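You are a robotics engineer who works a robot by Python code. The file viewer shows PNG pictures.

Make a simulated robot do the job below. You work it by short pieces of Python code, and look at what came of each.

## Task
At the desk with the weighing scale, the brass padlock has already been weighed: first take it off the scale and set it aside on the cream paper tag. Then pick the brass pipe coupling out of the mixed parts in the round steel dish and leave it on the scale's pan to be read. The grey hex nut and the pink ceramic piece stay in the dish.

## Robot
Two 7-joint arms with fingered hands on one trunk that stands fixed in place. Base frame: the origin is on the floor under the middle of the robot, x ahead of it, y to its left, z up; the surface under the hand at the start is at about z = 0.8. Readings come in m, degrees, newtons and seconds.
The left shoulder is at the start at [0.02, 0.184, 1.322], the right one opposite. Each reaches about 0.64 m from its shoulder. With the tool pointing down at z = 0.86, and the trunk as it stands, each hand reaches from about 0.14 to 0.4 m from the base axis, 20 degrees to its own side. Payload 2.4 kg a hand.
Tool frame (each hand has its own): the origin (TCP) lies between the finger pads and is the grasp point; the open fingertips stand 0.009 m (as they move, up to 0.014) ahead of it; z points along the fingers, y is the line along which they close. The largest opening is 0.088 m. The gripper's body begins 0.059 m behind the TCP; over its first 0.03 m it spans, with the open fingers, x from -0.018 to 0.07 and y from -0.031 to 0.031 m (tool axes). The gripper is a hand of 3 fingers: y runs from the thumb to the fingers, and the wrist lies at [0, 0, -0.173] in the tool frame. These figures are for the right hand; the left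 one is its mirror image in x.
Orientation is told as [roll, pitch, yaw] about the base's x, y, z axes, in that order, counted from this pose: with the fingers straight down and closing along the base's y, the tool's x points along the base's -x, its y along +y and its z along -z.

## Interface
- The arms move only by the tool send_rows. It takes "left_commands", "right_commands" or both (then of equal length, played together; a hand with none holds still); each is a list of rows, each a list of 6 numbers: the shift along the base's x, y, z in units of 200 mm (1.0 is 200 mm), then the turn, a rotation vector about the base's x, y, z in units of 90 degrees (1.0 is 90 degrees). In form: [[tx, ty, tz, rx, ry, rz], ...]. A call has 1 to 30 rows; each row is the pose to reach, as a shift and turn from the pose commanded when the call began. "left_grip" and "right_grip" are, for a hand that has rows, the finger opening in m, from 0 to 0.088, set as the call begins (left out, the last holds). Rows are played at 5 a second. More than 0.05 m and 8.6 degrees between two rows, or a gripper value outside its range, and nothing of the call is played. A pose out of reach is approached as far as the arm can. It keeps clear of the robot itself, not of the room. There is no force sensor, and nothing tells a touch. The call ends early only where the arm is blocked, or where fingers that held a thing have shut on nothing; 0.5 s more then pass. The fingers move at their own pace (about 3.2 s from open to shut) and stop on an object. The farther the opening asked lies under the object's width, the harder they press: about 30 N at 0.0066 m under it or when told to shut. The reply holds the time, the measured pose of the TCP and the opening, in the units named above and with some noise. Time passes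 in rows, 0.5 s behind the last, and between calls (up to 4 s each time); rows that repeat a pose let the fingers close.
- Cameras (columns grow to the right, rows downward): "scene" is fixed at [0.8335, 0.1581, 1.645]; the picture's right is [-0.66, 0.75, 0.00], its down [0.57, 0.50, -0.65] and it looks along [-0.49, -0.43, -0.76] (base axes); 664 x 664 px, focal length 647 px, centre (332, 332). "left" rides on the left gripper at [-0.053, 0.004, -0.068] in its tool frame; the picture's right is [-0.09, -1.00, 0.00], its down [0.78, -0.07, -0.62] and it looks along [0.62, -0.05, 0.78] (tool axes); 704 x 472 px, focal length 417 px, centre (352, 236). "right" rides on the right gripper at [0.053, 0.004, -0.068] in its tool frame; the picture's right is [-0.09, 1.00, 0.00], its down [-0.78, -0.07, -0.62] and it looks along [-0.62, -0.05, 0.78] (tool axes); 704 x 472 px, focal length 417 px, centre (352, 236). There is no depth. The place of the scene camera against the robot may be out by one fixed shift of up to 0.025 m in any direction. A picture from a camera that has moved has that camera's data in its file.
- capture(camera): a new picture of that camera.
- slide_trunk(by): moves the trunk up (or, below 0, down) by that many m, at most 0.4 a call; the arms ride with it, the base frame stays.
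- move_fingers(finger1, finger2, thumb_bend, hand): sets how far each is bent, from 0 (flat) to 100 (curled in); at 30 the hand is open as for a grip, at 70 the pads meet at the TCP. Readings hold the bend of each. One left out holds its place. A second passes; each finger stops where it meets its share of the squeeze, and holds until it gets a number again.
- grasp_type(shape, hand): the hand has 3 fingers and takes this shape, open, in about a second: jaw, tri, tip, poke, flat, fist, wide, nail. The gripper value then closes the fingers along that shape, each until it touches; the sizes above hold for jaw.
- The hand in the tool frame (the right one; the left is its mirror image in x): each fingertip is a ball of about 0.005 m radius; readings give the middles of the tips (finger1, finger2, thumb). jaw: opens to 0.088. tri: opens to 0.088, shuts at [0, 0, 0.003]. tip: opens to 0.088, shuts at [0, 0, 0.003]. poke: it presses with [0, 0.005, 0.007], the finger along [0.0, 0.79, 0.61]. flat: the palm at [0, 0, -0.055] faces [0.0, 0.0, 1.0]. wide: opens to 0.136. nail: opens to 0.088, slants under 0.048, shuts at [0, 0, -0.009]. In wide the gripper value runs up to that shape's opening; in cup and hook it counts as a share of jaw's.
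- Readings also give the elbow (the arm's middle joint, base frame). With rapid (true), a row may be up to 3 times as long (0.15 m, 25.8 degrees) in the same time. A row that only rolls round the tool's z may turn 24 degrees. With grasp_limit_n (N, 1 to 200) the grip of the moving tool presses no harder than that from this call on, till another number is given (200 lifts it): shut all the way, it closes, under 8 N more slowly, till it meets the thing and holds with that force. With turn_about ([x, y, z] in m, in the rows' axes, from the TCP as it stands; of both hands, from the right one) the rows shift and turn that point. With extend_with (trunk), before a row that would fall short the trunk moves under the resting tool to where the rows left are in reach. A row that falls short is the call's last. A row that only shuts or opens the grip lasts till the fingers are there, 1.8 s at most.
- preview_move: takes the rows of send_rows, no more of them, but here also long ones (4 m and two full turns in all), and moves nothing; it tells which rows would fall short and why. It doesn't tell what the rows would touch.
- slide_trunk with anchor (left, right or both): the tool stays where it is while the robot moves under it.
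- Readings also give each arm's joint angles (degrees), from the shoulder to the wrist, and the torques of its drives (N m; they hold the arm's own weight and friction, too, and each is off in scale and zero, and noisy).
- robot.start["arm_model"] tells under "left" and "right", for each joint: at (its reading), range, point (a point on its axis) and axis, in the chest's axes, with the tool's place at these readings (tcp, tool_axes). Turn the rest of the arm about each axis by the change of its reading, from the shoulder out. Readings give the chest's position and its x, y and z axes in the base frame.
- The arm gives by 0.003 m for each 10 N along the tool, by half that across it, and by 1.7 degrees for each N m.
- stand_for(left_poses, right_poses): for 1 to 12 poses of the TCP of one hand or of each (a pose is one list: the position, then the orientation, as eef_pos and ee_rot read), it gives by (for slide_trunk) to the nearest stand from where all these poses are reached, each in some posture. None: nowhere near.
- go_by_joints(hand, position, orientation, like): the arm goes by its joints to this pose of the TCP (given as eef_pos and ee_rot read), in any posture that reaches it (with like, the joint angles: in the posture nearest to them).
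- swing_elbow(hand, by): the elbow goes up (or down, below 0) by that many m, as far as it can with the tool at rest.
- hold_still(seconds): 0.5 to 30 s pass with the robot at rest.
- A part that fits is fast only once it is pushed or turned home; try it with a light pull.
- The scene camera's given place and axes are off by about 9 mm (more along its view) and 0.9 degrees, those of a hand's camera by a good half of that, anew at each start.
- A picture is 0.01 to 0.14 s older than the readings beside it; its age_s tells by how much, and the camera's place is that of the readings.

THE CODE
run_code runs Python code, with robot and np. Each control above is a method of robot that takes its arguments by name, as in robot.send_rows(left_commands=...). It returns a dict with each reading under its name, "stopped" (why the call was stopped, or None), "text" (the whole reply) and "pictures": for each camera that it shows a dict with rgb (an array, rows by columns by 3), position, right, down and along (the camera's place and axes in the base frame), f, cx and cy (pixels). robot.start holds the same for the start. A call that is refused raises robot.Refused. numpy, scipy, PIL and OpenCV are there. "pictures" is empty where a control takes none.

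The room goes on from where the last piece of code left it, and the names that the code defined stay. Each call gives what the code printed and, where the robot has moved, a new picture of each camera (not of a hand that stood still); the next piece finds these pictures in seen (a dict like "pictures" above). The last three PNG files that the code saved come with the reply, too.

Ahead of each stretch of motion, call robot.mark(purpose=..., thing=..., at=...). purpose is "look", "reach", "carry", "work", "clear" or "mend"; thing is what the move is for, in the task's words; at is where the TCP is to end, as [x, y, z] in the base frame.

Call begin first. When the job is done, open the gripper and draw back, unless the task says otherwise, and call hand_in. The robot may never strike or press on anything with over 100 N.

Request:
begin()

```text
The code runs in /workdir/runs/start0.
time_s: 0.0
left_eef_pos: [0.275, -0.0166, 1.1072]
left_ee_rot: [0.0, -0.2, 0.0]
left_grip_width: 0.088
left_shape: jaw
left_bend: [30.0, 30.0, 30.0]
left_fingertips: [[-0.0081, 0.05, 0.0037], [0.0078, 0.0495, 0.0022], [-0.0006, -0.0501, 0.0028]]
left_joint angles: [109.4, 3.6, 59.9, 103.3, 104.7, 58.7, 0.4]
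left_joint torques: [9.44, 0.56, 3.96, 0.28, -0.06, 0.03, -0.03]
left_elbow: [0.2496, 0.1766, 1.3883]
right_eef_pos: [0.0261, -0.4667, 1.0998]
right_ee_rot: [0.1, 0.1, -0.1]
right_grip_width: 0.0879
right_shape: jaw
right_bend: [30.0, 30.0, 30.0]
right_fingertips: [[0.0082, 0.0492, 0.0038], [-0.0084, 0.0489, 0.0036], [0.0002, -0.0494, 0.0034]]
right_joint angles: [118.4, 38.9, -78.7, 116.9, -98.5, 54.4, -60.8]
right_joint torques: [2.24, -2.88, -1.96, -0.43, 0.0, 0.01, 0.03]
right_elbow: [0.1716, -0.357, 1.3999]
trunk travel left (down, up): [-0.536, 0.294]
chest position: [0.0002, -0.0012, 1.3213]
chest axes: [[1.0, -0.0002, -0.0002], [0.0002, 1.0, 0.0002], [0.0002, -0.0002, 1.0]]
at 0 s; pictures: scene, right, left
```

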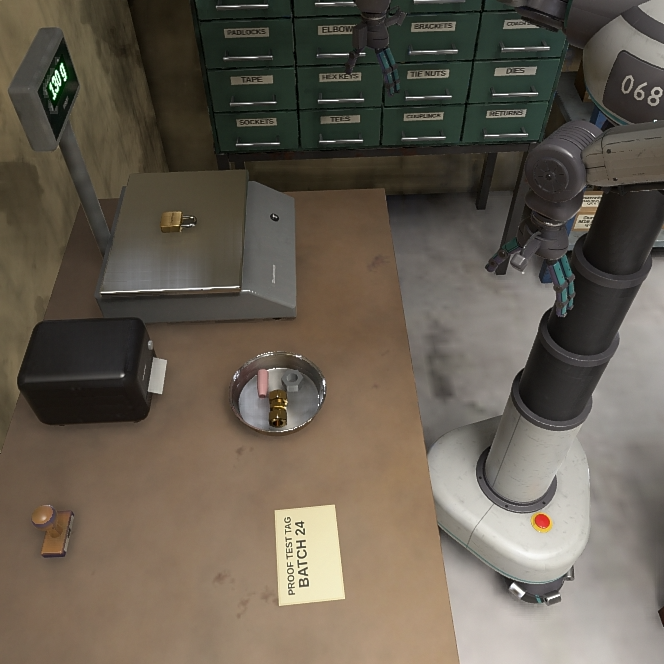

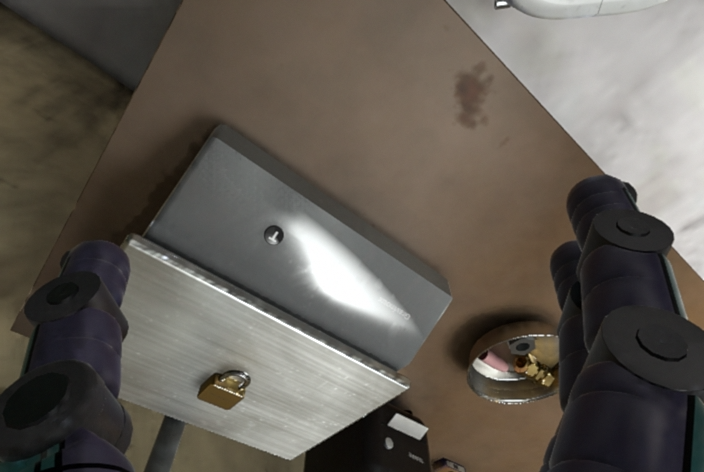

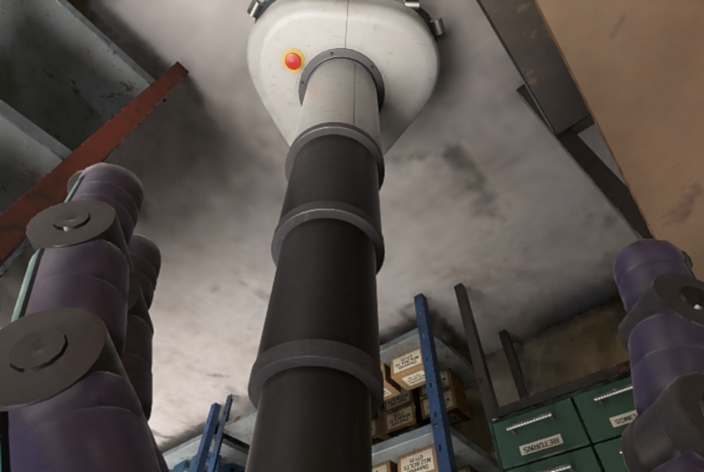

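```python
import numpy as np, cv2
from PIL import Image
S=robot.start
print(S.keys())
P=S['pictures']
for k,p in P.items():
    print(k,{a:(np.round(b,4).tolist() if a!='rgb' else b.shape) for a,b in p.items()})
print(S['arm_model'])
def ray(p,u,v):
    d=np.array(p['along'])+np.array(p['right'])*(u-p['cx'])/p['f']+np.array(p['down'])*(v-p['cy'])/p['f']
    return np.array(p['position']),d/np.linalg.norm(d)
def onz(p,u,v,z):
    o,d=ray(p,u,v); return o+d*(z-o[2])/d[2]
def proj(p,X):
    d=np.array(X)-np.array(p['position'])
    z=d@np.array(p['along'])
    return np.array([p['cx']+p['f']*(d@np.array(p['right']))/z,p['cy']+p['f']*(d@np.array(p['down']))/z])
def tri(*obs):
    A=np.zeros((3,3));b=np.zeros(3)
    for p,u,v in obs:
        o,d=ray(p,u,v);M=np.eye(3)-np.outer(d,d);A+=M;b+=M@o
    X=np.linalg.solve(A,b)
    return X,[np.round(proj(p,X)-[u,v],1) for p,u,v in obs]
def crop(p,box,s,name):
    im=Image.fromarray(np.asarray(p['rgb']).astype(np.uint8)).crop(box)
    im=im.resize((im.width*s,im.height*s),Image.BICUBIC); im.save(name)
crop(P['scene'],(140,190,220,250),10,'a.png')
crop(P['scene'],(220,340,340,445),8,'b.png')
crop(P['right'],(180,350,280,430),8,'c.png')
```

```text
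dict_keys(['stopped', 'text', 'time_s', 'left_eef_pos', 'left_ee_rot', 'left_grip_width', 'left_shape', 'left_bend', 'left_fingertips', 'left_joint angles', 'left_joint torques', 'left_elbow', 'right_eef_pos', 'right_ee_rot', 'right_grip_width', 'right_shape', 'right_bend', 'right_fingertips', 'right_joint angles', 'right_joint torques', 'right_elbow', 'trunk travel left (down, up)', 'chest position', 'chest axes', 'pictures', 'arm_model'])
scene {'position': [0.8335, 0.1581, 1.645], 'right': [-0.6589, 0.7522, 0.0], 'down': [0.5698, 0.4991, -0.6529], 'along': [-0.4911, -0.4302, -0.7574], 'f': 647.0, 'cx': 332.0, 'cy': 332.0, 'age_s': 0.106, 'rgb': (664, 664, 3)}
right {'position': [-0.0271, -0.462, 1.1676], 'right': [0.0838, 0.9965, -0.0008], 'down': [0.7809, -0.0652, 0.6211], 'along': [0.619, -0.0526, -0.7837], 'f': 416.9, 'cx': 352.0, 'cy': 236.0, 'age_s': 0.085, 'rgb': (472, 704, 3)}
left {'position': [0.3271, -0.0106, 1.1768], 'right': [0.0862, -0.9963, -0.0008], 'down': [-0.7821, -0.0683, 0.6195], 'along': [-0.6172, -0.0528, -0.7851], 'f': 416.9, 'cx': 352.0, 'cy': 236.0, 'age_s': 0.099, 'rgb': (472, 704, 3)}
{'left': {'at': [109.41, 3.61, 59.85, 103.33, 104.69, 58.69, 0.4], 'range': [[-66.0, 170.0], [-23.0, 147.0], [-147.0, 147.0], [2.0, 144.0], [-164.0, 164.0], [-115.0, 115.0], [-172.0, 172.0]], 'point': [[0.0197, 0.1234, 0.0002], [0.0197, 0.1845, 0.0002], [0.0873, 0.1891, 0.024], [0.2506, 0.177, 0.0677], [0.2756, 0.113, 0.0367], [0.2749, -0.0153, -0.0414], [0.2749, -0.0153, -0.0964]], 'axis': [[0.0, -1.0, 0.0002], [-0.3326, 0.0001, 0.9431], [-0.9412, -0.063, -0.3319], [0.2578, 0.5011, -0.8261], [0.0046, 0.8544, 0.5197], [1.0, -0.0062, 0.0013], [-0.0013, 0.0, 1.0]], 'slides': [False, False, False, False, False, False, False], 'tcp': [0.2751, -0.0153, -0.2144], 'tool_axes':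 [[-1.0, -0.0008, -0.0013], [-0.0008, 1.0, 0.0], [0.0013, 0.0, -1.0]]}, 'right': {'at': [118.38, 38.93, -78.74, 116.85, -98.49, 54.43, -60.79], 'range': [[-66.0, 170.0], [-23.0, 147.0], [-147.0, 147.0], [2.0, 144.0], [-164.0, 164.0], [-115.0, 115.0], [-172.0, 172.0]], 'point': [[0.0197, -0.123, 0.0003], [0.0197, -0.1841, 0.0003], [0.0688, -0.2292, 0.0268], [0.1716, -0.3544, 0.0766], [0.1322, -0.4062, 0.0387], [0.0256, -0.4658, -0.0487], [0.0256, -0.4658, -0.1037]], 'axis': [[0.0, -1.0, 0.0002], [0.4756, -0.0001, -0.8797], [0.6843, -0.6283, 0.3701], [0.5744, 0.1518, -0.8044], [-0.7099, -0.397, -0.5818], [0.488, -0.8729, 0.0002], [0.0001, -0.0002, -1.0]], 'slides': [False, False, False, False, False, False, False], 'tcp': [0.0256, -0.4658, -0.2218], 'tool_axes': [[-1.0, 0.0, -0.0001], [0.0, 1.0, -0.0002], [0.0001, -0.0002, -1.0]]}}
at 0 s; pictures: a.png, b.png, c.png
```

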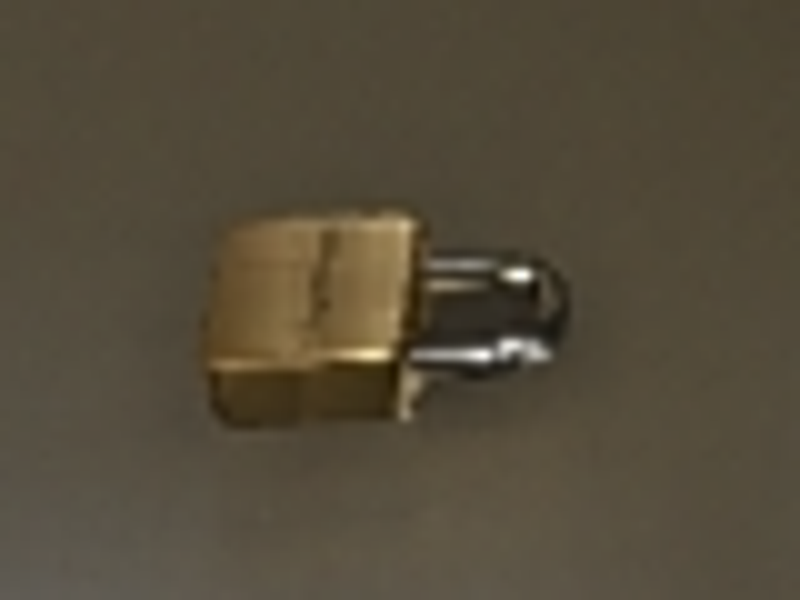

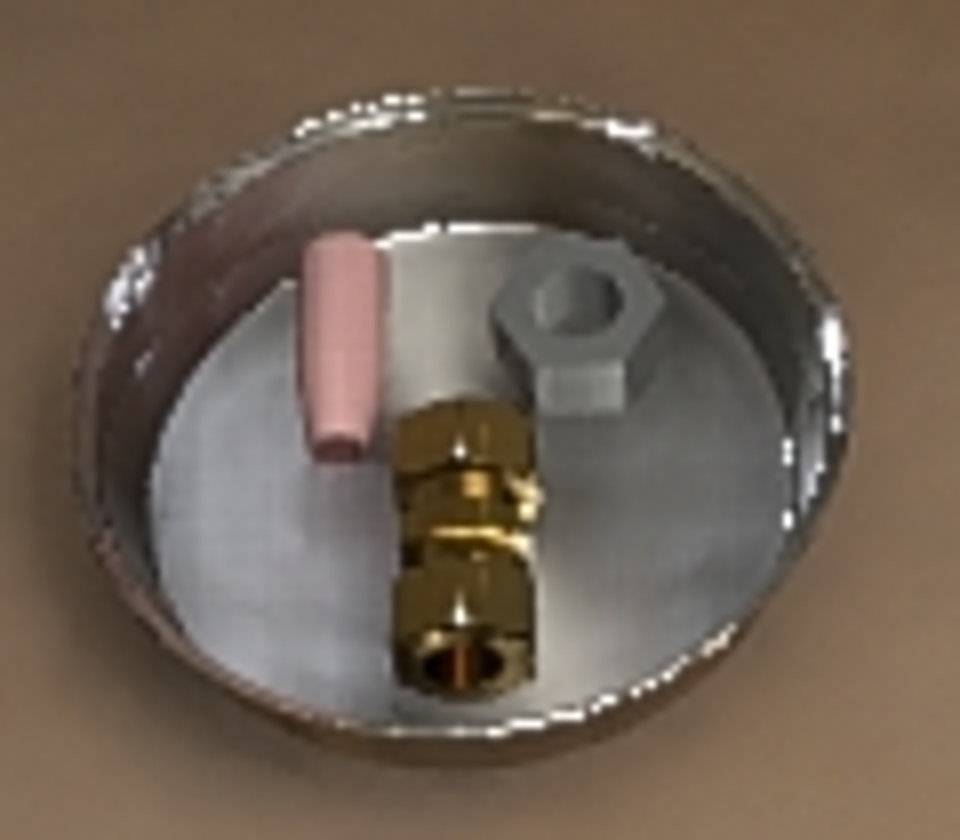

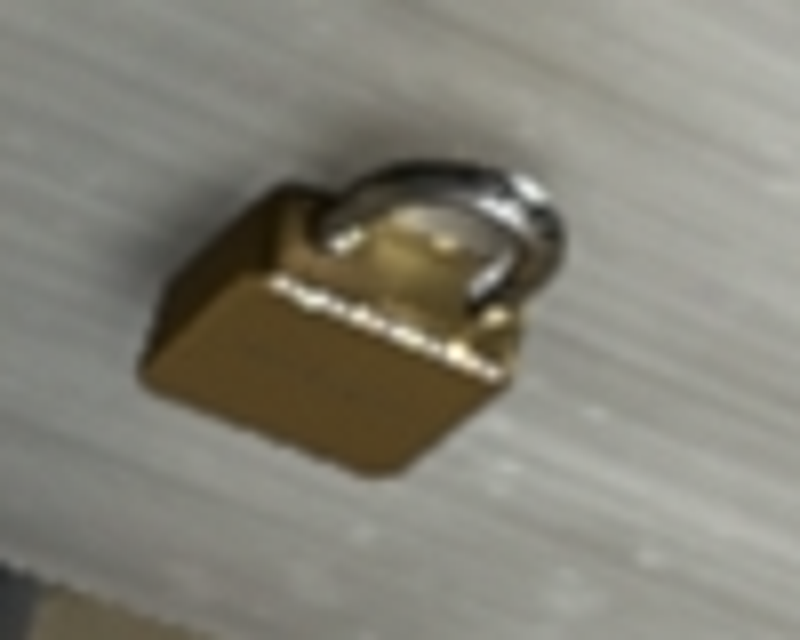

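```python
sc,rc,lc=P['scene'],P['right'],P['left']
for n,a,b in [('bubble',(274,216),(273,235)),('lock top',(171.5,218.5),(221,396.5)),('stain',(377,263),(472,95)),('pan near R',(247,170),(130,236)),('pan c2',(240,288),(409,384)),('pan c3',(102,293),(292,459)),('nut',(292,377),(522,346)),('base corner',(297,316),(449,283)),('label',(167,360),(396,414))]:
    X,e=tri((sc,*a),(rc,*b)); print(n,np.round(X,4),e)
for n,a in [('tag',(276,510)),('tag',(335,504)),('tag',(345,599)),('tag',(279,605)),('dish',(279,402)),('coupl',(278,410)),('table corner',(385,188)),('table edge',(457,660))]:
    print(n,np.round(onz(sc,*a,0.8),4))
print(proj(sc,S['left_eef_pos']),proj(sc,S['right_eef_pos']))
crop(sc,(470,200,600,330),6,'a.png')
crop(sc,(320,0,430,110),7,'b.png')
crop(rc,(450,300,580,420),7,'c.png')
```

```text
bubble [ 0.1932 -0.5486  0.8777] [array([-1.2, -0.8]), array([ 2.4, -1.7])]
lock top [ 0.3576 -0.6284  0.931 ] [array([-1.1, -1.4]), array([ 2.3, -2.1])]
stain [ 0.1083 -0.3677  0.8091] [array([-1.2, -0.1]), array([ 2.3, -1.6])]
pan near R [ 0.1586 -0.6498  0.9132] [array([-0.5, -0.6]), array([ 1.7, -1. ])]
pan c2 [ 0.3845 -0.4327  0.9107] [array([-1.2, -0.8]), array([ 1.6, -1.3])]
pan c3 [ 0.5373 -0.5864  0.916 ] [array([-1.9, -1.9]), array([ 2.4, -2.5])]
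nut [ 0.4231 -0.2848  0.8422] [array([-0.6, -0.2]), array([ 0.6, -0.4])]
base corner [ 0.3167 -0.3778  0.8277] [array([-1.7, -0.6]), array([ 2.2, -1.5])]
label [ 0.5362 -0.4448  0.8614] [array([-1.9, -1.2]), array([ 1.8, -1.6])]
tag [ 0.5834 -0.1647  0.8   ]
tag [ 0.5225 -0.1088  0.8   ]
tag [ 0.612 -0.014  0.8  ]
tag [ 0.6726 -0.072   0.8   ]
dish [ 0.4503 -0.2887  0.8   ]
coupl [ 0.4622 -0.2793  0.8   ]
table corner [-0.0941 -0.5041  0.8   ]
table edge [0.5777 0.1334 0.8   ]
[534.27063956 285.57898068] [369.2160847   82.41796573]
at 0 s; pictures: a.png, b.png, c.png
```

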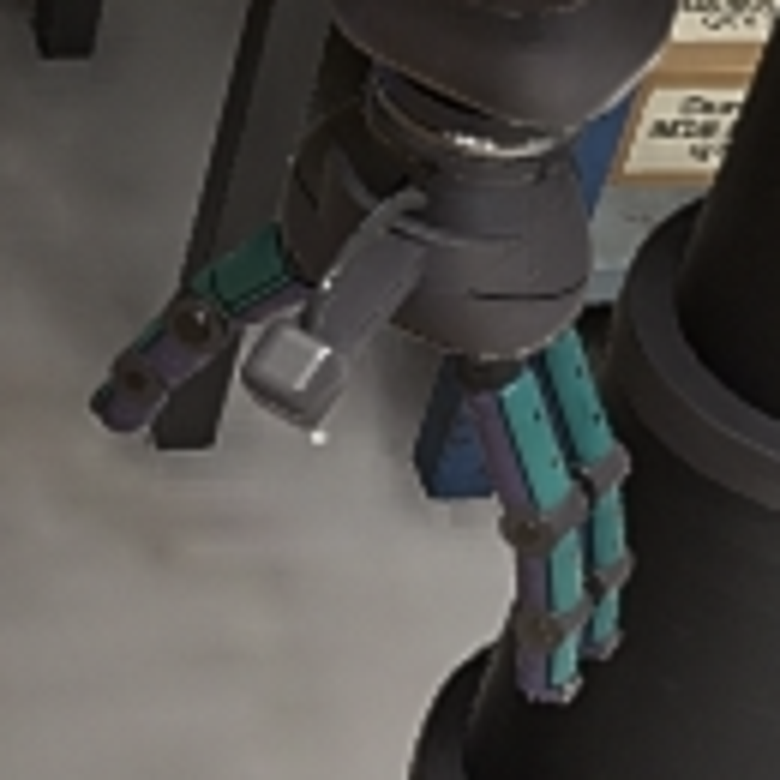

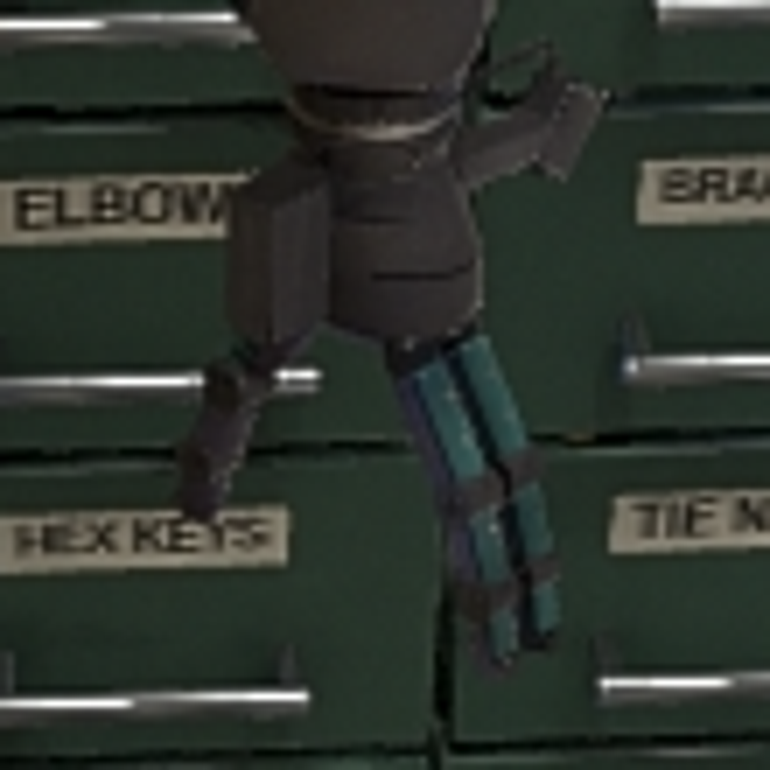

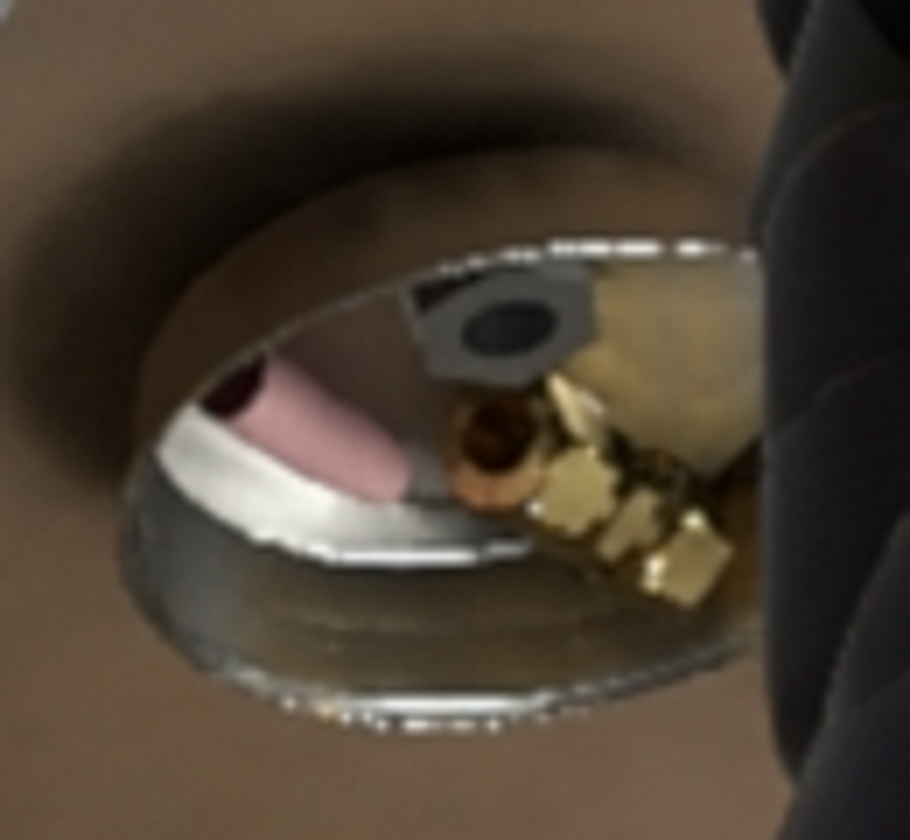

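```python
def cap(cam,n=1):
    ps=[robot.capture(camera=cam)['pictures'][cam] for _ in range(n)]
    p=dict(ps[-1]); p['rgb']=np.mean([np.asarray(q['rgb'],float) for q in ps],0).round().astype(np.uint8)
    for k in ['position','right','down','along']:
        p[k]=np.mean([q[k] for q in ps],0)
    return p
sc0=cap('scene',4); rc0=cap('right',4); lc0=cap('left',2)
from PIL import ImageDraw
def gcrop(p,box,s,name,step=10,pts=None,gain=1.0):
    a=np.asarray(p['rgb']).astype(float)
    if gain!=1: a=255*(a/255)**(1/gain)
    im=Image.fromarray(a.astype(np.uint8)).crop(box)
    im=im.resize((im.width*s,im.height*s),Image.BICUBIC); d=ImageDraw.Draw(im)
    for x in range((box[0]//step+1)*step,box[2],step):
        X=(x-box[0])*s; d.line([(X,0),(X,8)],fill=(255,255,0)); d.text((X+2,8),str(x),fill=(255,255,0))
    for y in range((box[1]//step+1)*step,box[3],step):
        Y=(y-box[1])*s; d.line([(0,Y),(8,Y)],fill=(255,255,0)); d.text((10,Y-4),str(y),fill=(255,255,0))
    if pts is not None:
        for q in pts:
            X=(q[0]-box[0])*s;Y=(q[1]-box[1])*s; d.ellipse([X-2,Y-2,X+2,Y+2],fill=(255,0,0))
    im.save(name)
gcrop(sc0,(80,150,400,350),4,'a.png',20,gain=1.3)
gcrop(rc0,(0,0,704,472),2,'b.png',40,gain=1.3)
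print(rc0['position'],rc0['along'])
r=robot.capture(camera='scene'); print(r['text'])
```

```text
[-0.0271 -0.462   1.1676] [ 0.619  -0.0526 -0.7837]
taken
at 0 s; pictures: a.png, b.png
```

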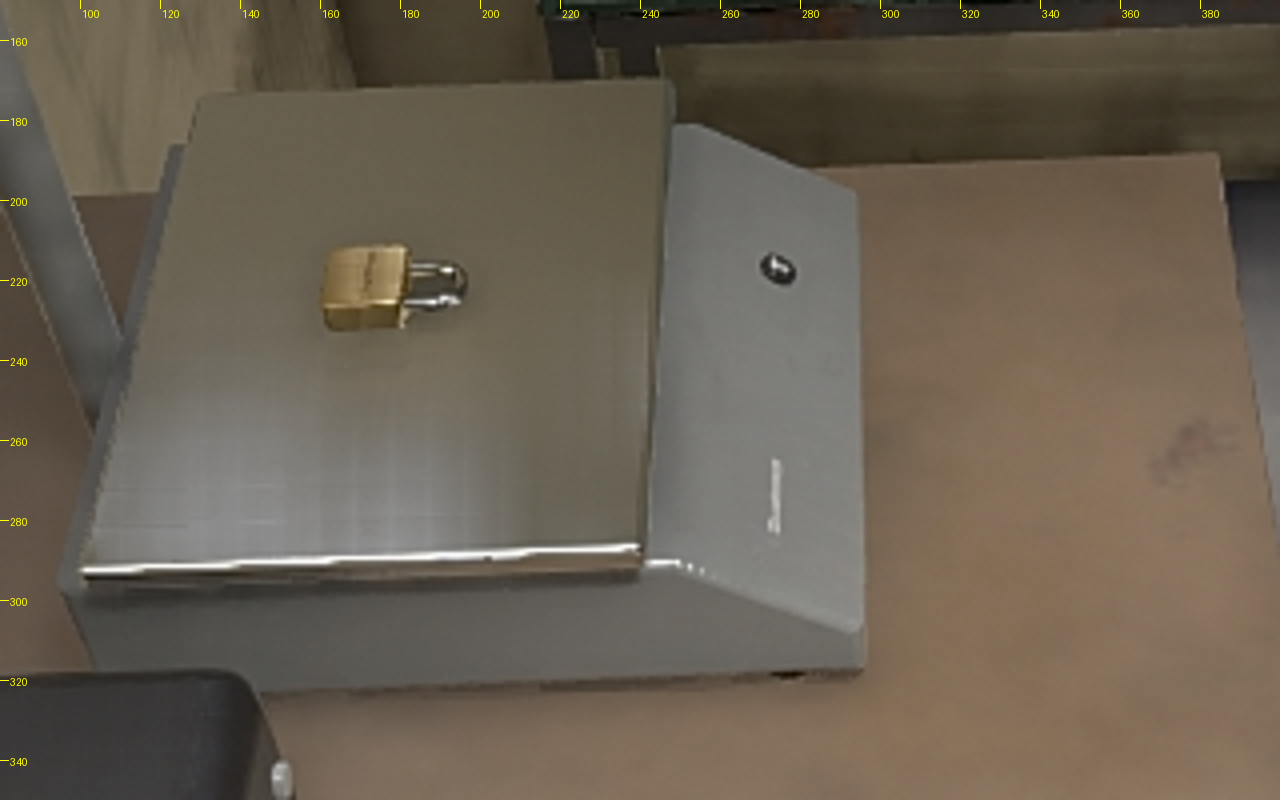

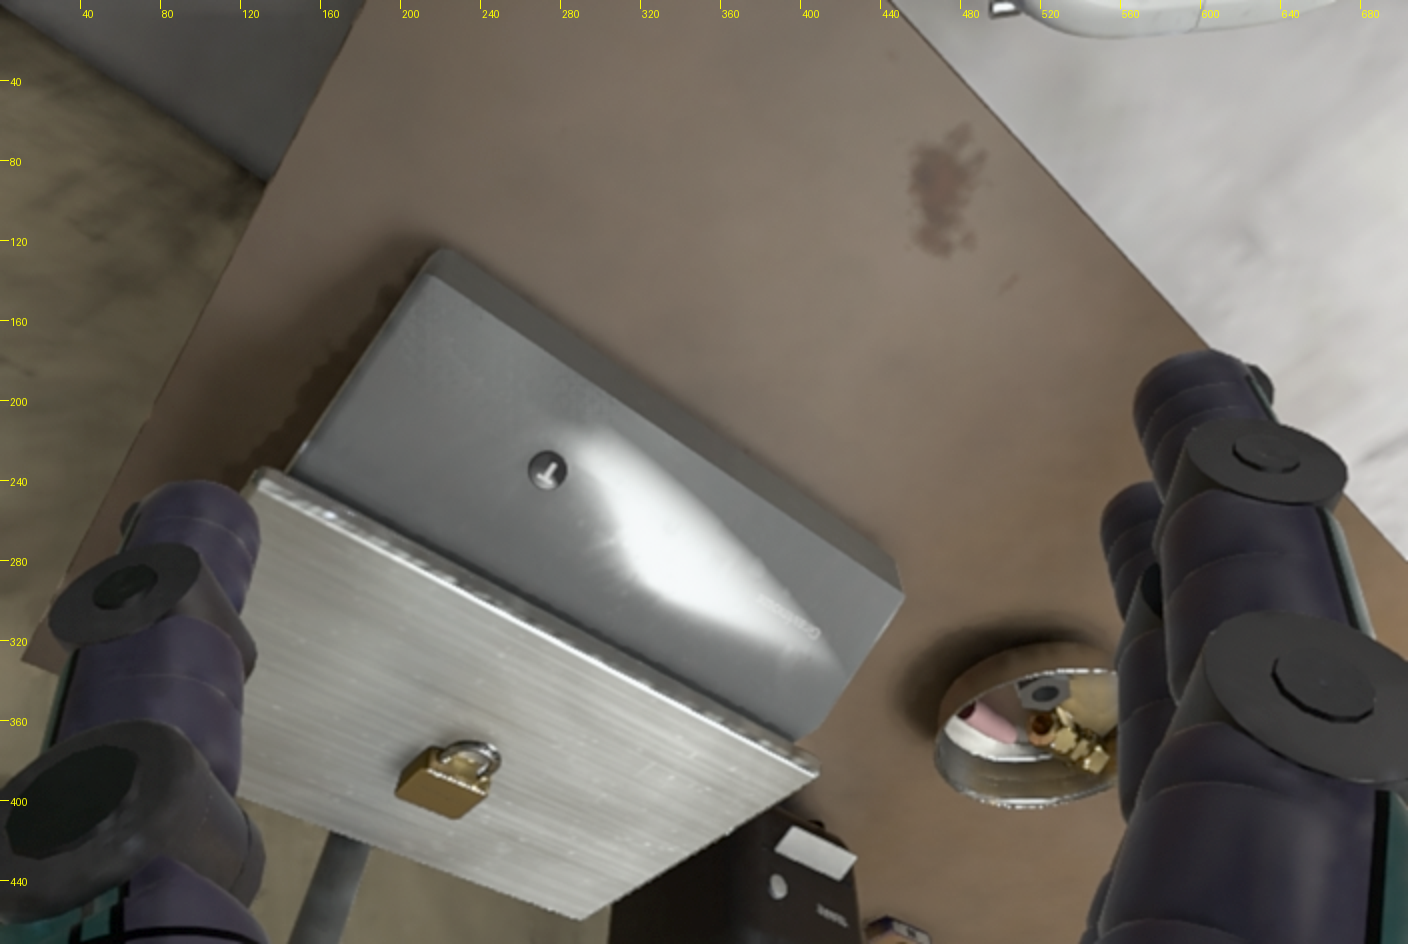

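```python
from scipy.spatial.transform import Rotation as Rot
from scipy.optimize import least_squares
R0=np.diag([-1.,1,-1])
def rpy2R(r): return Rot.from_euler('xyz',r,degrees=True).as_matrix()@R0
def R2rpy(R): return Rot.from_matrix(R@R0.T).as_euler('xyz',degrees=True)
def camM(p): 
    M=np.array([p['right'],p['down'],p['along']],float).T
    U,_,V=np.linalg.svd(M); return U@V
def corr(p,c):
    M=camM(p); q=dict(p); q['position']=np.array(p['position'])+M@c[:3]
    M2=M@Rot.from_rotvec(c[3:6]).as_matrix(); q['right'],q['down'],q['along']=M2.T
    return q
gcrop(rc0,(40,220,160,340),7,'a.png',10,gain=1.6)
gcrop(rc0,(530,160,660,310),7,'b.png',10,gain=1.6)
gcrop(rc0,(185,355,265,420),12,'c.png',10,gain=1.2)
```

```text
at 0 s; pictures: a.png, b.png, c.png
```

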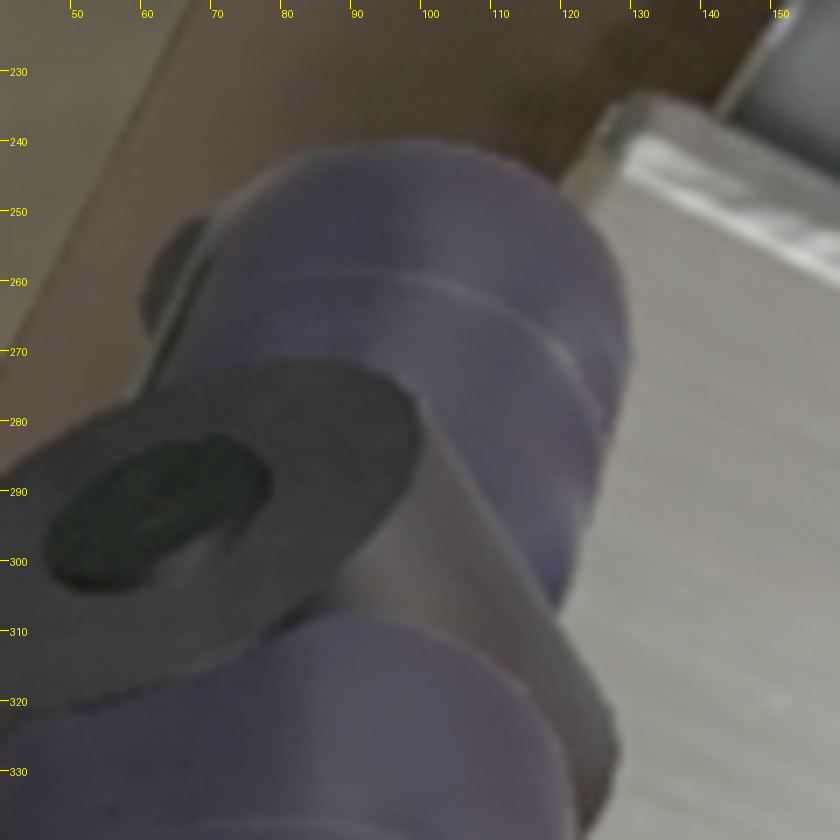

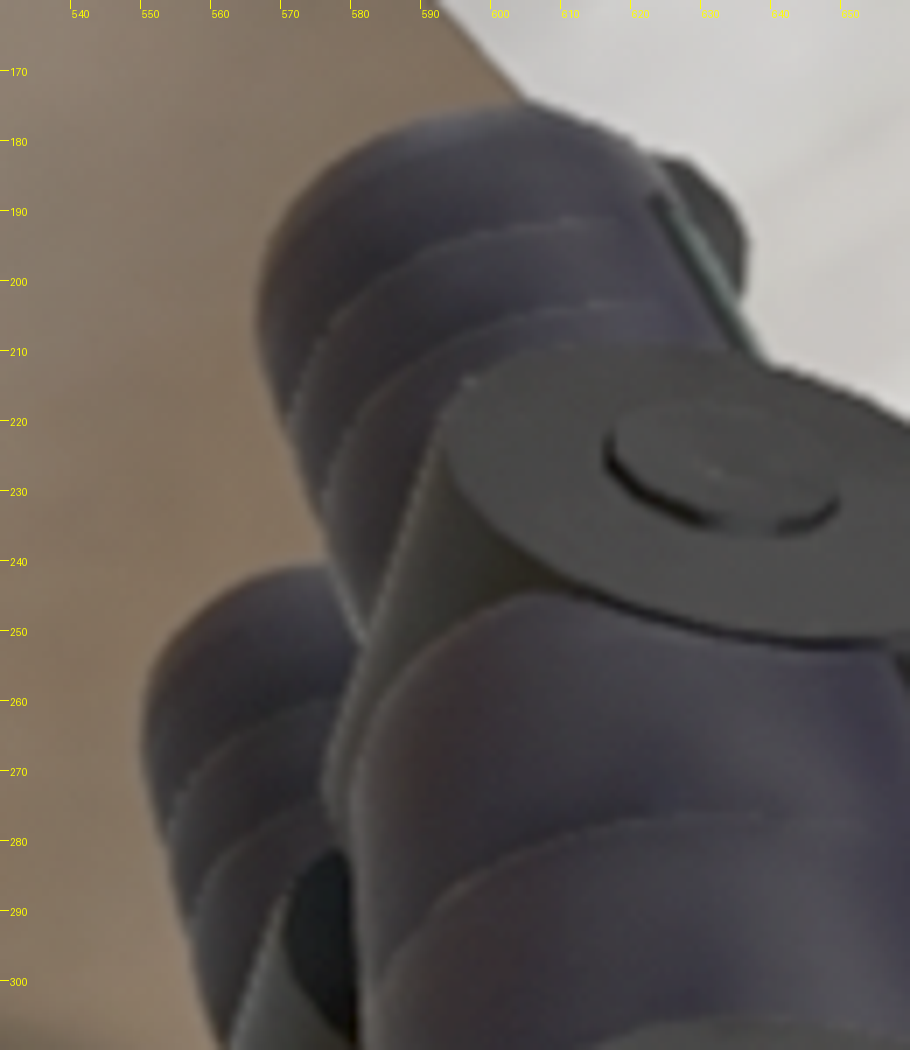

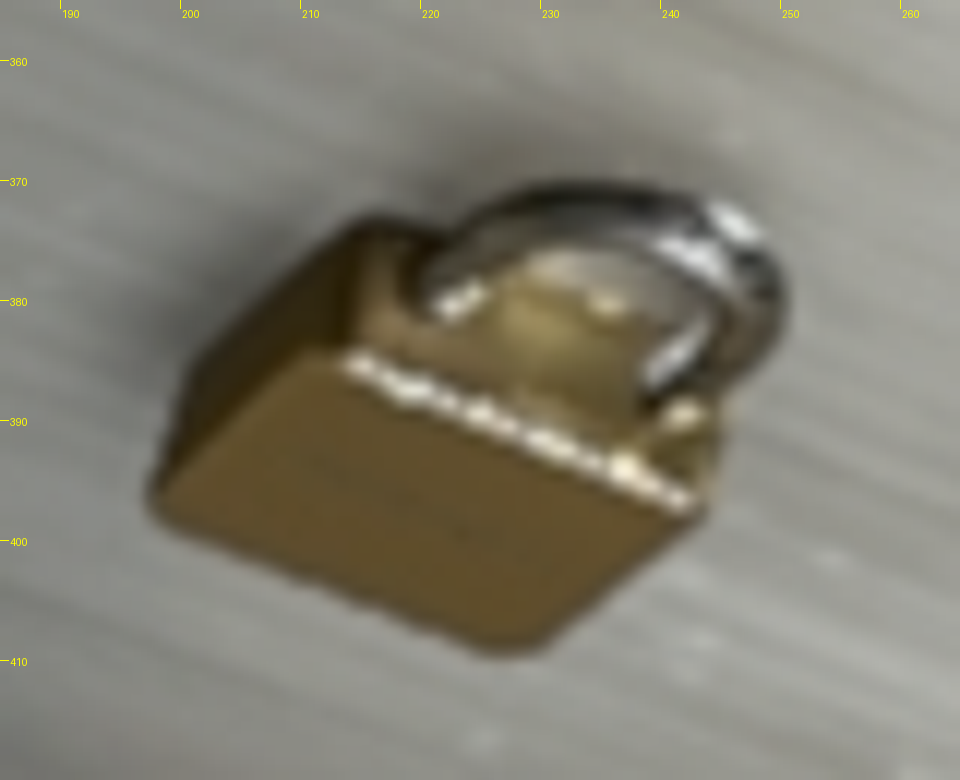

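```python
tipsR=np.array([[0.008,0.049,0.003],[-0.008,0.049,0.003],[0,-0.05,0.003]])
tipsL=tipsR*[-1,1,1]
pR=np.array([0.0258,-0.4668,1.0997]); pL=np.array([0.2751,-0.0166,1.1071])
TR=pR+tipsR@R0.T; TL=pL+tipsL@R0.T
known=[('r',rc0,TR[0],(600,204),3),('r',rc0,TR[1],(579,267),3),('r',rc0,TR[2],(98,268),3),
       ('s',sc0,TR[1],(390.7,92.9),1),('s',sc0,TR[0],(396.4,89.7),1),('s',sc0,TR[2],(348.6,71.4),1),
       ('s',sc0,TL[0],(560.8,312.8),1),('s',sc0,TL[1],(569.2,306),1),('s',sc0,TL[2],(490.3,268),1)]
obs={'bubble':[('s',sc0,(274.4,217)),('r',rc0,(273.7,235))],
'panA':[('s',sc0,(247,169.5)),('r',rc0,(129,243))],
'panB':[('s',sc0,(239.8,286.5)),('r',rc0,(409.5,386.5))],
'panC':[('s',sc0,(100.5,292.3)),('r',rc0,(291,459.5))],
'baseB':[('s',sc0,(295.5,307)),('r',rc0,(452,298))],
'baseA':[('s',sc0,(294,197)),('r',rc0,(213,137))],
'nut':[('s',sc0,(292.4,377.3)),('r',rc0,(522.8,346.7))],
'L1':[('s',sc0,(182.3,211)),('r',rc0,(211.5,383))],
'L2':[('s',sc0,(180.3,225.3)),('r',rc0,(244.5,397))],
'L3':[('s',sc0,(160.2,226.2)),('r',rc0,(227.5,411))],
'L4':[('s',sc0,(162.7,211.7)),('r',rc0,(196,397.5))],
'stain':[('s',sc0,(377,263)),('r',rc0,(470,95))],
}
planes=[['panA','panB','panC'],['L1','L2','L3','L4']]
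def BA(verbose=True):
    names=list(obs)
    X0=[tri(*[(p,*uv) for c,p,uv in obs[n]])[0] for n in names]
    def res(x):
        c={'s':x[:6],'r':x[6:12]}; X=dict(zip(names,x[12:].reshape(-1,3)))
        r=[x[:3]/0.015,x[3:6]/np.radians(0.7),x[6:9]/0.005,x[9:12]/np.radians(0.4)]
        cache={}
        def C(k,p):
            if id(p) not in cache: cache[id(p)]=corr(p,c[k])
            return cache[id(p)]
        for k,p,Y,uv,s in known: r.append((proj(C(k,p),Y)-uv)/s)
        for n in names:
            for k,p,uv in obs[n]: r.append((proj(C(k,p),X[n])-uv)/((0.7 if k=='s' else 1.2)*(3 if n=='stain' else 1)))
        for pl in planes:
            z=np.array([X[n][2] for n in pl]); r.append((z-z.mean())/0.0005)
        return np.concatenate(r)
    o=least_squares(res,np.r_[np.zeros(12),np.ravel(X0)],x_scale=0.01,loss='soft_l1',f_scale=2)
    x=o.x; cov=np.linalg.inv(o.jac.T@o.jac); sd=np.sqrt(np.diag(cov))
    X=dict(zip(names,x[12:].reshape(-1,3)))
    if verbose:
        print('cost',o.cost,len(o.fun)); print('scene',x[:3].round(4),np.degrees(x[3:6]).round(2),'right',x[6:9].round(4),np.degrees(x[9:12]).round(2))
        c={'s':x[:6],'r':x[6:12]}
        for i,n in enumerate(names): print(n,X[n].round(4),sd[12+3*i:15+3*i].round(4),[ (proj(corr(p,c[k]),X[n])-uv).round(1).tolist() for k,p,uv in obs[n]])
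        print([(proj(corr(p,c[k]),Y)-uv).round(1).tolist() for k,p,Y,uv,s in known])
    return x[:6],x[6:12],X
cs,cr,X=BA()
scc=corr(sc0,cs)
for n,a,z in [('tag',(275.5,510),.8),('tag',(335,504),.8),('tag',(345,599),.8),('tag',(279,605.5),.8),('dish',(279,402),.8),('coupl',(278,409),.815),('table corner',(385,188),.8),('table edge',(457,660),.8)]:
    print(n,np.round(onz(scc,*a,z),4))
```

```text
cost 7.099724684051587 85
scene [ 0.0207 -0.0076 -0.0054] [-0.67 -0.99 -0.59] right [ 0.0019 -0.0053  0.0048] [ 0.36  0.26 -0.03]
bubble [ 0.1949 -0.5478  0.866 ] [0.0016 0.002  0.0023] [[0.1, 0.1], [-0.2, 0.1]]
panA [ 0.1634 -0.6509  0.9054] [0.0014 0.0023 0.0022] [[0.1, 0.3], [-0.2, 0.0]]
panB [ 0.3836 -0.4303  0.9053] [0.0021 0.0023 0.0022] [[0.2, -0.0], [-0.2, 0.5]]
panC [ 0.5418 -0.587   0.9054] [0.0025 0.0035 0.0023] [[-0.1, -0.0], [0.1, -0.3]]
baseB [ 0.3162 -0.3762  0.8412] [0.0021 0.0022 0.0023] [[-0.2, -0.1], [0.3, -0.2]]
baseA [ 0.108  -0.5837  0.8433] [0.0015 0.0022 0.0027] [[-0.1, -0.0], [0.1, -0.0]]
nut [ 0.4211 -0.2801  0.8338] [0.0025 0.0024 0.0028] [[0.1, 0.0], [-0.2, 0.2]]
L1 [ 0.335  -0.6308  0.9208] [0.0019 0.0026 0.0022] [[0.0, -0.1], [0.0, 0.2]]
L2 [ 0.3621 -0.6034  0.9209] [0.002  0.0026 0.0022] [[-0.1, -0.1], [0.2, -0.2]]
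L3 [ 0.3868 -0.6278  0.9209] [0.0021 0.0028 0.0023] [[-0.3, -0.2], [0.4, -0.7]]
L4 [ 0.3596 -0.6547  0.9208] [0.002  0.0028 0.0022] [[0.1, 0.0], [-0.1, 0.2]]
stain [ 0.1066 -0.3673  0.8   ] [0.0031 0.003  0.0049] [[0.2, 0.0], [-0.2, 0.1]]
[[0.4, -0.9], [-0.7, 0.5], [0.2, 0.3], [-0.3, 0.6], [0.2, -0.1], [-0.5, -0.1], [0.5, 0.2], [-0.9, -0.8], [1.0, 0.4]]
tag [ 0.5844 -0.1552  0.8   ]
tag [ 0.5218 -0.0994  0.8   ]
tag [ 0.6096 -0.0027  0.8   ]
tag [ 0.672  -0.0597  0.8   ]
dish [ 0.4534 -0.2808  0.8   ]
coupl [ 0.47   -0.2648  0.815 ]
table corner [-0.0804 -0.5012  0.8   ]
table edge [0.5722 0.1449 0.8   ]
at 0 s; pictures: none, as the robot has not moved
```

```python
def Rtool(az,tilt,roll=0):
    a,t=np.radians([az,tilt])
    h=np.array([np.cos(a),np.sin(a),0]); up=np.array([0,0,1.])
    z=h*np.sin(t)-up*np.cos(t); x=h*np.cos(t)+up*np.sin(t); y=np.cross(z,x)
    return Rot.from_rotvec(h*np.radians(roll)).as_matrix()@np.array([x,y,z]).T
def pose(p,R): return [float(v) for v in np.r_[p,R2rpy(R)]]
for t in [36,38,40,42,44,46,50]:
    out=[]
    for p,az in [((0.358,-0.626,0.918),-44.5),((0.578,-0.100,0.815),9),((0.588,-0.09,0.815),10),((0.597,-0.079,0.815),10)]:
        r=robot.stand_for(right_poses=[pose(p,Rtool(az,t))]); out.append(r.get('by'))
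    print(t,out)
print(r['text'])
print('table edge from left cam',onz(lc0,537,0,.8),onz(lc0,652,240,.8))
rcc=corr(rc0,cr)
print('edge right cam',onz(rcc,445,0,.8),onz(rcc,604,173,.8))
# finger geometry
def toolray(p,u,v,pos,R):
    o,d=ray(p,u,v); return R.T@(o-pos),R.T@d
for n,uv,x in [('f1 distal',(633,229),0.015),('f1 distal edge',(612,209.5),0.015),('f1 mid',(662,343),0.016),('th distal',(62,296),0.0075),('th mid',(38,400),0.009)]:
    o,d=toolray(rcc,*uv,pR,R0); print(n,(o+d*(x-o[0])/d[0]).round(4))
```

```text
36 [None, None, None, None]
38 [None, None, None, None]
40 [None, None, None, None]
42 [None, None, None, None]
44 [-0.3, None, None, None]
46 [-0.3, None, None, None]
50 [-0.3, -0.4, None, None]
by: None
table edge from left cam [ 0.28192449 -0.16191325  0.8       ] [ 0.05519135 -0.38288555  0.8       ]
edge right cam [ 0.03156429 -0.39288293  0.8       ] [ 0.19516691 -0.22844734  0.8       ]
f1 distal [ 0.015   0.044  -0.0136]
f1 distal edge [ 0.015   0.0434 -0.0086]
f1 mid [ 0.016   0.0362 -0.0337]
th distal [ 0.0075 -0.0451 -0.0124]
th mid [ 0.009  -0.0361 -0.0324]
at 0 s; pictures: scene
```

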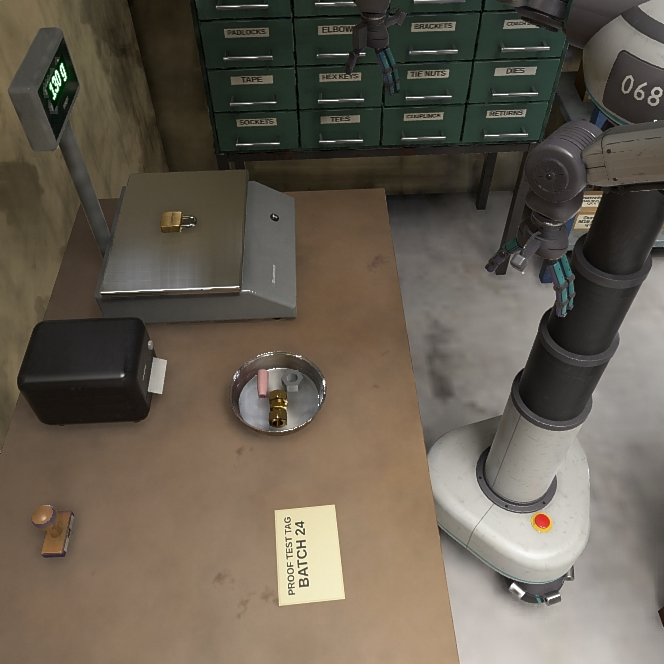

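```python
def mkrows(poses,p0,Rs):
    return [[float(v) for v in np.r_[(np.array(p)-p0)/0.2,Rot.from_matrix(R@Rs.T).as_rotvec()/(np.pi/2)]] for p,R in poses]
def slerp(Ra,Rb,s): return Rot.from_rotvec(Rot.from_matrix(Rb@Ra.T).as_rotvec()*s).as_matrix()@Ra
sh=np.array([0.02,-0.1853,1.3213])
Rg=Rtool(-44.5,43)
pm=np.array([0.27,-0.54,1.19])
poses=[(pR+(pm-pR)*s,slerp(R0,Rg,s)) for s in np.linspace(0,1,18)[1:]]
u=np.array([np.cos(np.radians(-53)),np.sin(np.radians(-53)),0])
rs=[0.40,0.43,0.435,0.44,0.445,0.45,0.453,0.456,0.459,0.462,0.47]
poses+=[(sh+u*r+0.173*Rg[:,2],Rg) for r in rs]
r=robot.preview_move(right_commands=mkrows(poses,pR,R0)); print(r['text']); print({k:v for k,v in r.items() if k!='text'})
```

```text
right hand would fall short: row 28 (row 28: the arm is stretched; short by 0.007 m and 0.0 degrees; no clear posture reaches the last pose from here; it does with the tool turned by [-21.0, -21.0, 0.0] degrees about the base axes; with extend_with the robot looks for a place from which the rows are in reach)
right fingertips at the last pose, as now bent (base frame): [[0.359, -0.684, 1.198], [0.35, -0.675, 1.187], [0.424, -0.608, 1.193]]
{'stopped': None, 'right hand would fall short': 'row 28 (row 28: the arm is stretched; short by 0.007 m and 0.0 degrees; no clear posture reaches the last pose from here; it does with the tool turned by [-21.0, -21.0, 0.0] degrees about the base axes; with extend_with the robot looks for a place from which the rows are in reach)', 'right fingertips at the last pose, as now bent (base frame)': [[0.359, -0.684, 1.198], [0.35, -0.675, 1.187], [0.424, -0.608, 1.193]], 'pictures': {}}
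at 0 s; pictures: scene
```

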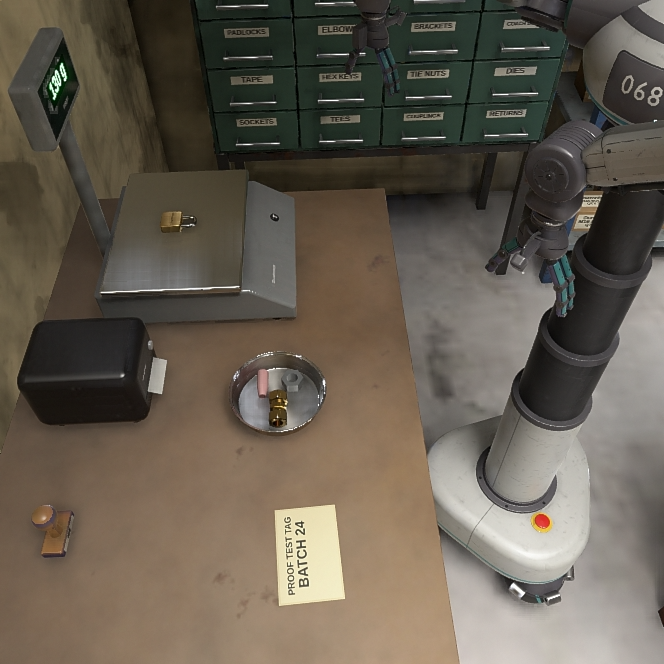

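```python
cur={'p':pR.copy(),'R':R0.copy()}
def ease(n,a=0.25):
    t=np.linspace(0,1,n+1)[1:]; v=1/(1-a)
    return np.where(t<a,v*t*t/(2*a),np.where(t>1-a,1-v*(1-t)**2/(2*a),v*(t-a/2)))
def line(p,R,n,a=0.25):
    return [(cur['p']+(np.array(p)-cur['p'])*s,slerp(cur['R'],R,s)) for s in ease(n,a)]
def show(r):
    for k in ['stopped','time_s','right_eef_pos','right_ee_rot','right_grip_width','right_bend','right_fingertips','right_joint angles','right_joint torques','right_elbow','chest position','left_eef_pos']: print(k,r.get(k))
def steps(poses):
    q=[(cur['p'],cur['R'])]+list(poses)
    return max(np.linalg.norm(b[0]-a[0]) for a,b in zip(q,q[1:])),max(np.degrees(Rot.from_matrix(b[1]@a[1].T).magnitude()) for a,b in zip(q,q[1:]))
def prev(poses):
    r=robot.preview_move(right_commands=mkrows(poses,cur['p'],cur['R'])); print(steps(poses),r['text']); return r
def go(poses,**kw):
    global last
    last=robot.send_rows(right_commands=mkrows(poses,cur['p'],cur['R']),**kw)
    cur['p'],cur['R']=np.array(poses[-1][0]),poses[-1][1]
    print('aim',cur['p'].round(4),R2rpy(cur['R']).round(1)); show(last); return last
Rg=Rtool(-44.5,45,-3)
print('thumb dz',(Rg@[0,-0.025,0]).round(4))
pA=np.array([0.292,-0.561,1.03])
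ps=line(pA,Rg,22,0.2)
r=prev(ps)
if 'short' not in r['text']:
    robot.mark(purpose='reach',thing='brass padlock',at=[0.356,-0.624,0.922])
    go(ps,right_grip=0.06)
```

```text
thumb dz [ 0.0175  0.0178 -0.0013]
(np.float64(0.016525611891810954), np.float64(7.965530371692834)) every row is in reach
right fingertips at the last pose, as now bent (base frame): [[0.264, -0.601, 1.036], [0.255, -0.593, 1.025], [0.328, -0.526, 1.026]]
aim [ 0.292 -0.561  1.03 ] [  4.2  44.9 138.5]
stopped None
time_s 4.9
right_eef_pos [0.2929, -0.5614, 1.0311]
right_ee_rot [4.2, 45.0, 138.3]
right_grip_width 0.0605
right_bend [43.0, 43.0, 43.0]
right_fingertips [[0.0075, 0.0355, 0.0037], [-0.0078, 0.0347, 0.0043], [-0.0007, -0.036, 0.003]]
right_joint angles [53.6, 9.5, -84.3, 81.6, -16.8, 57.7, -153.2]
right_joint torques [5.15, 1.92, -2.13, 1.55, 0.1, -0.07, 0.04]
right_elbow [0.2043, -0.2504, 1.1828]
chest position [-0.0005, 0.0007, 1.322]
left_eef_pos [0.2753, -0.0167, 1.1069]
at 5 s; pictures: scene, right
```

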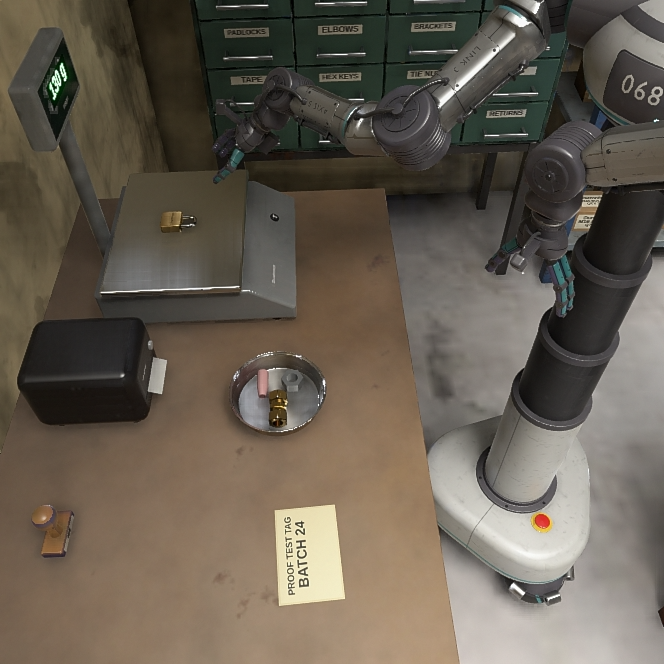

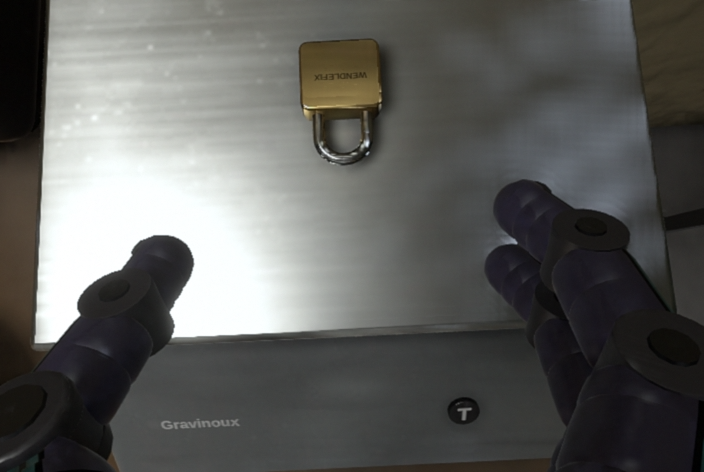

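```python
rc1=cap('right',3); sc1=cap('scene',3); st1=last
print(rc1['position'],rc1['right'],rc1['down'],rc1['along'])
gcrop(rc1,(280,25,400,175),7,'a.png',10,gain=1.2)
gcrop(rc1,(0,0,704,472),2,'b.png',40,gain=1.4)
gcrop(sc1,(150,110,280,240),8,'c.png',10,gain=1.4)
```

```text
[ 0.2852 -0.554   1.1161] [-0.7446 -0.6674 -0.0093] [-0.6621  0.7403 -0.1167] [ 0.0847 -0.0808 -0.9931]
at 5 s; pictures: a.png, b.png, c.png
```

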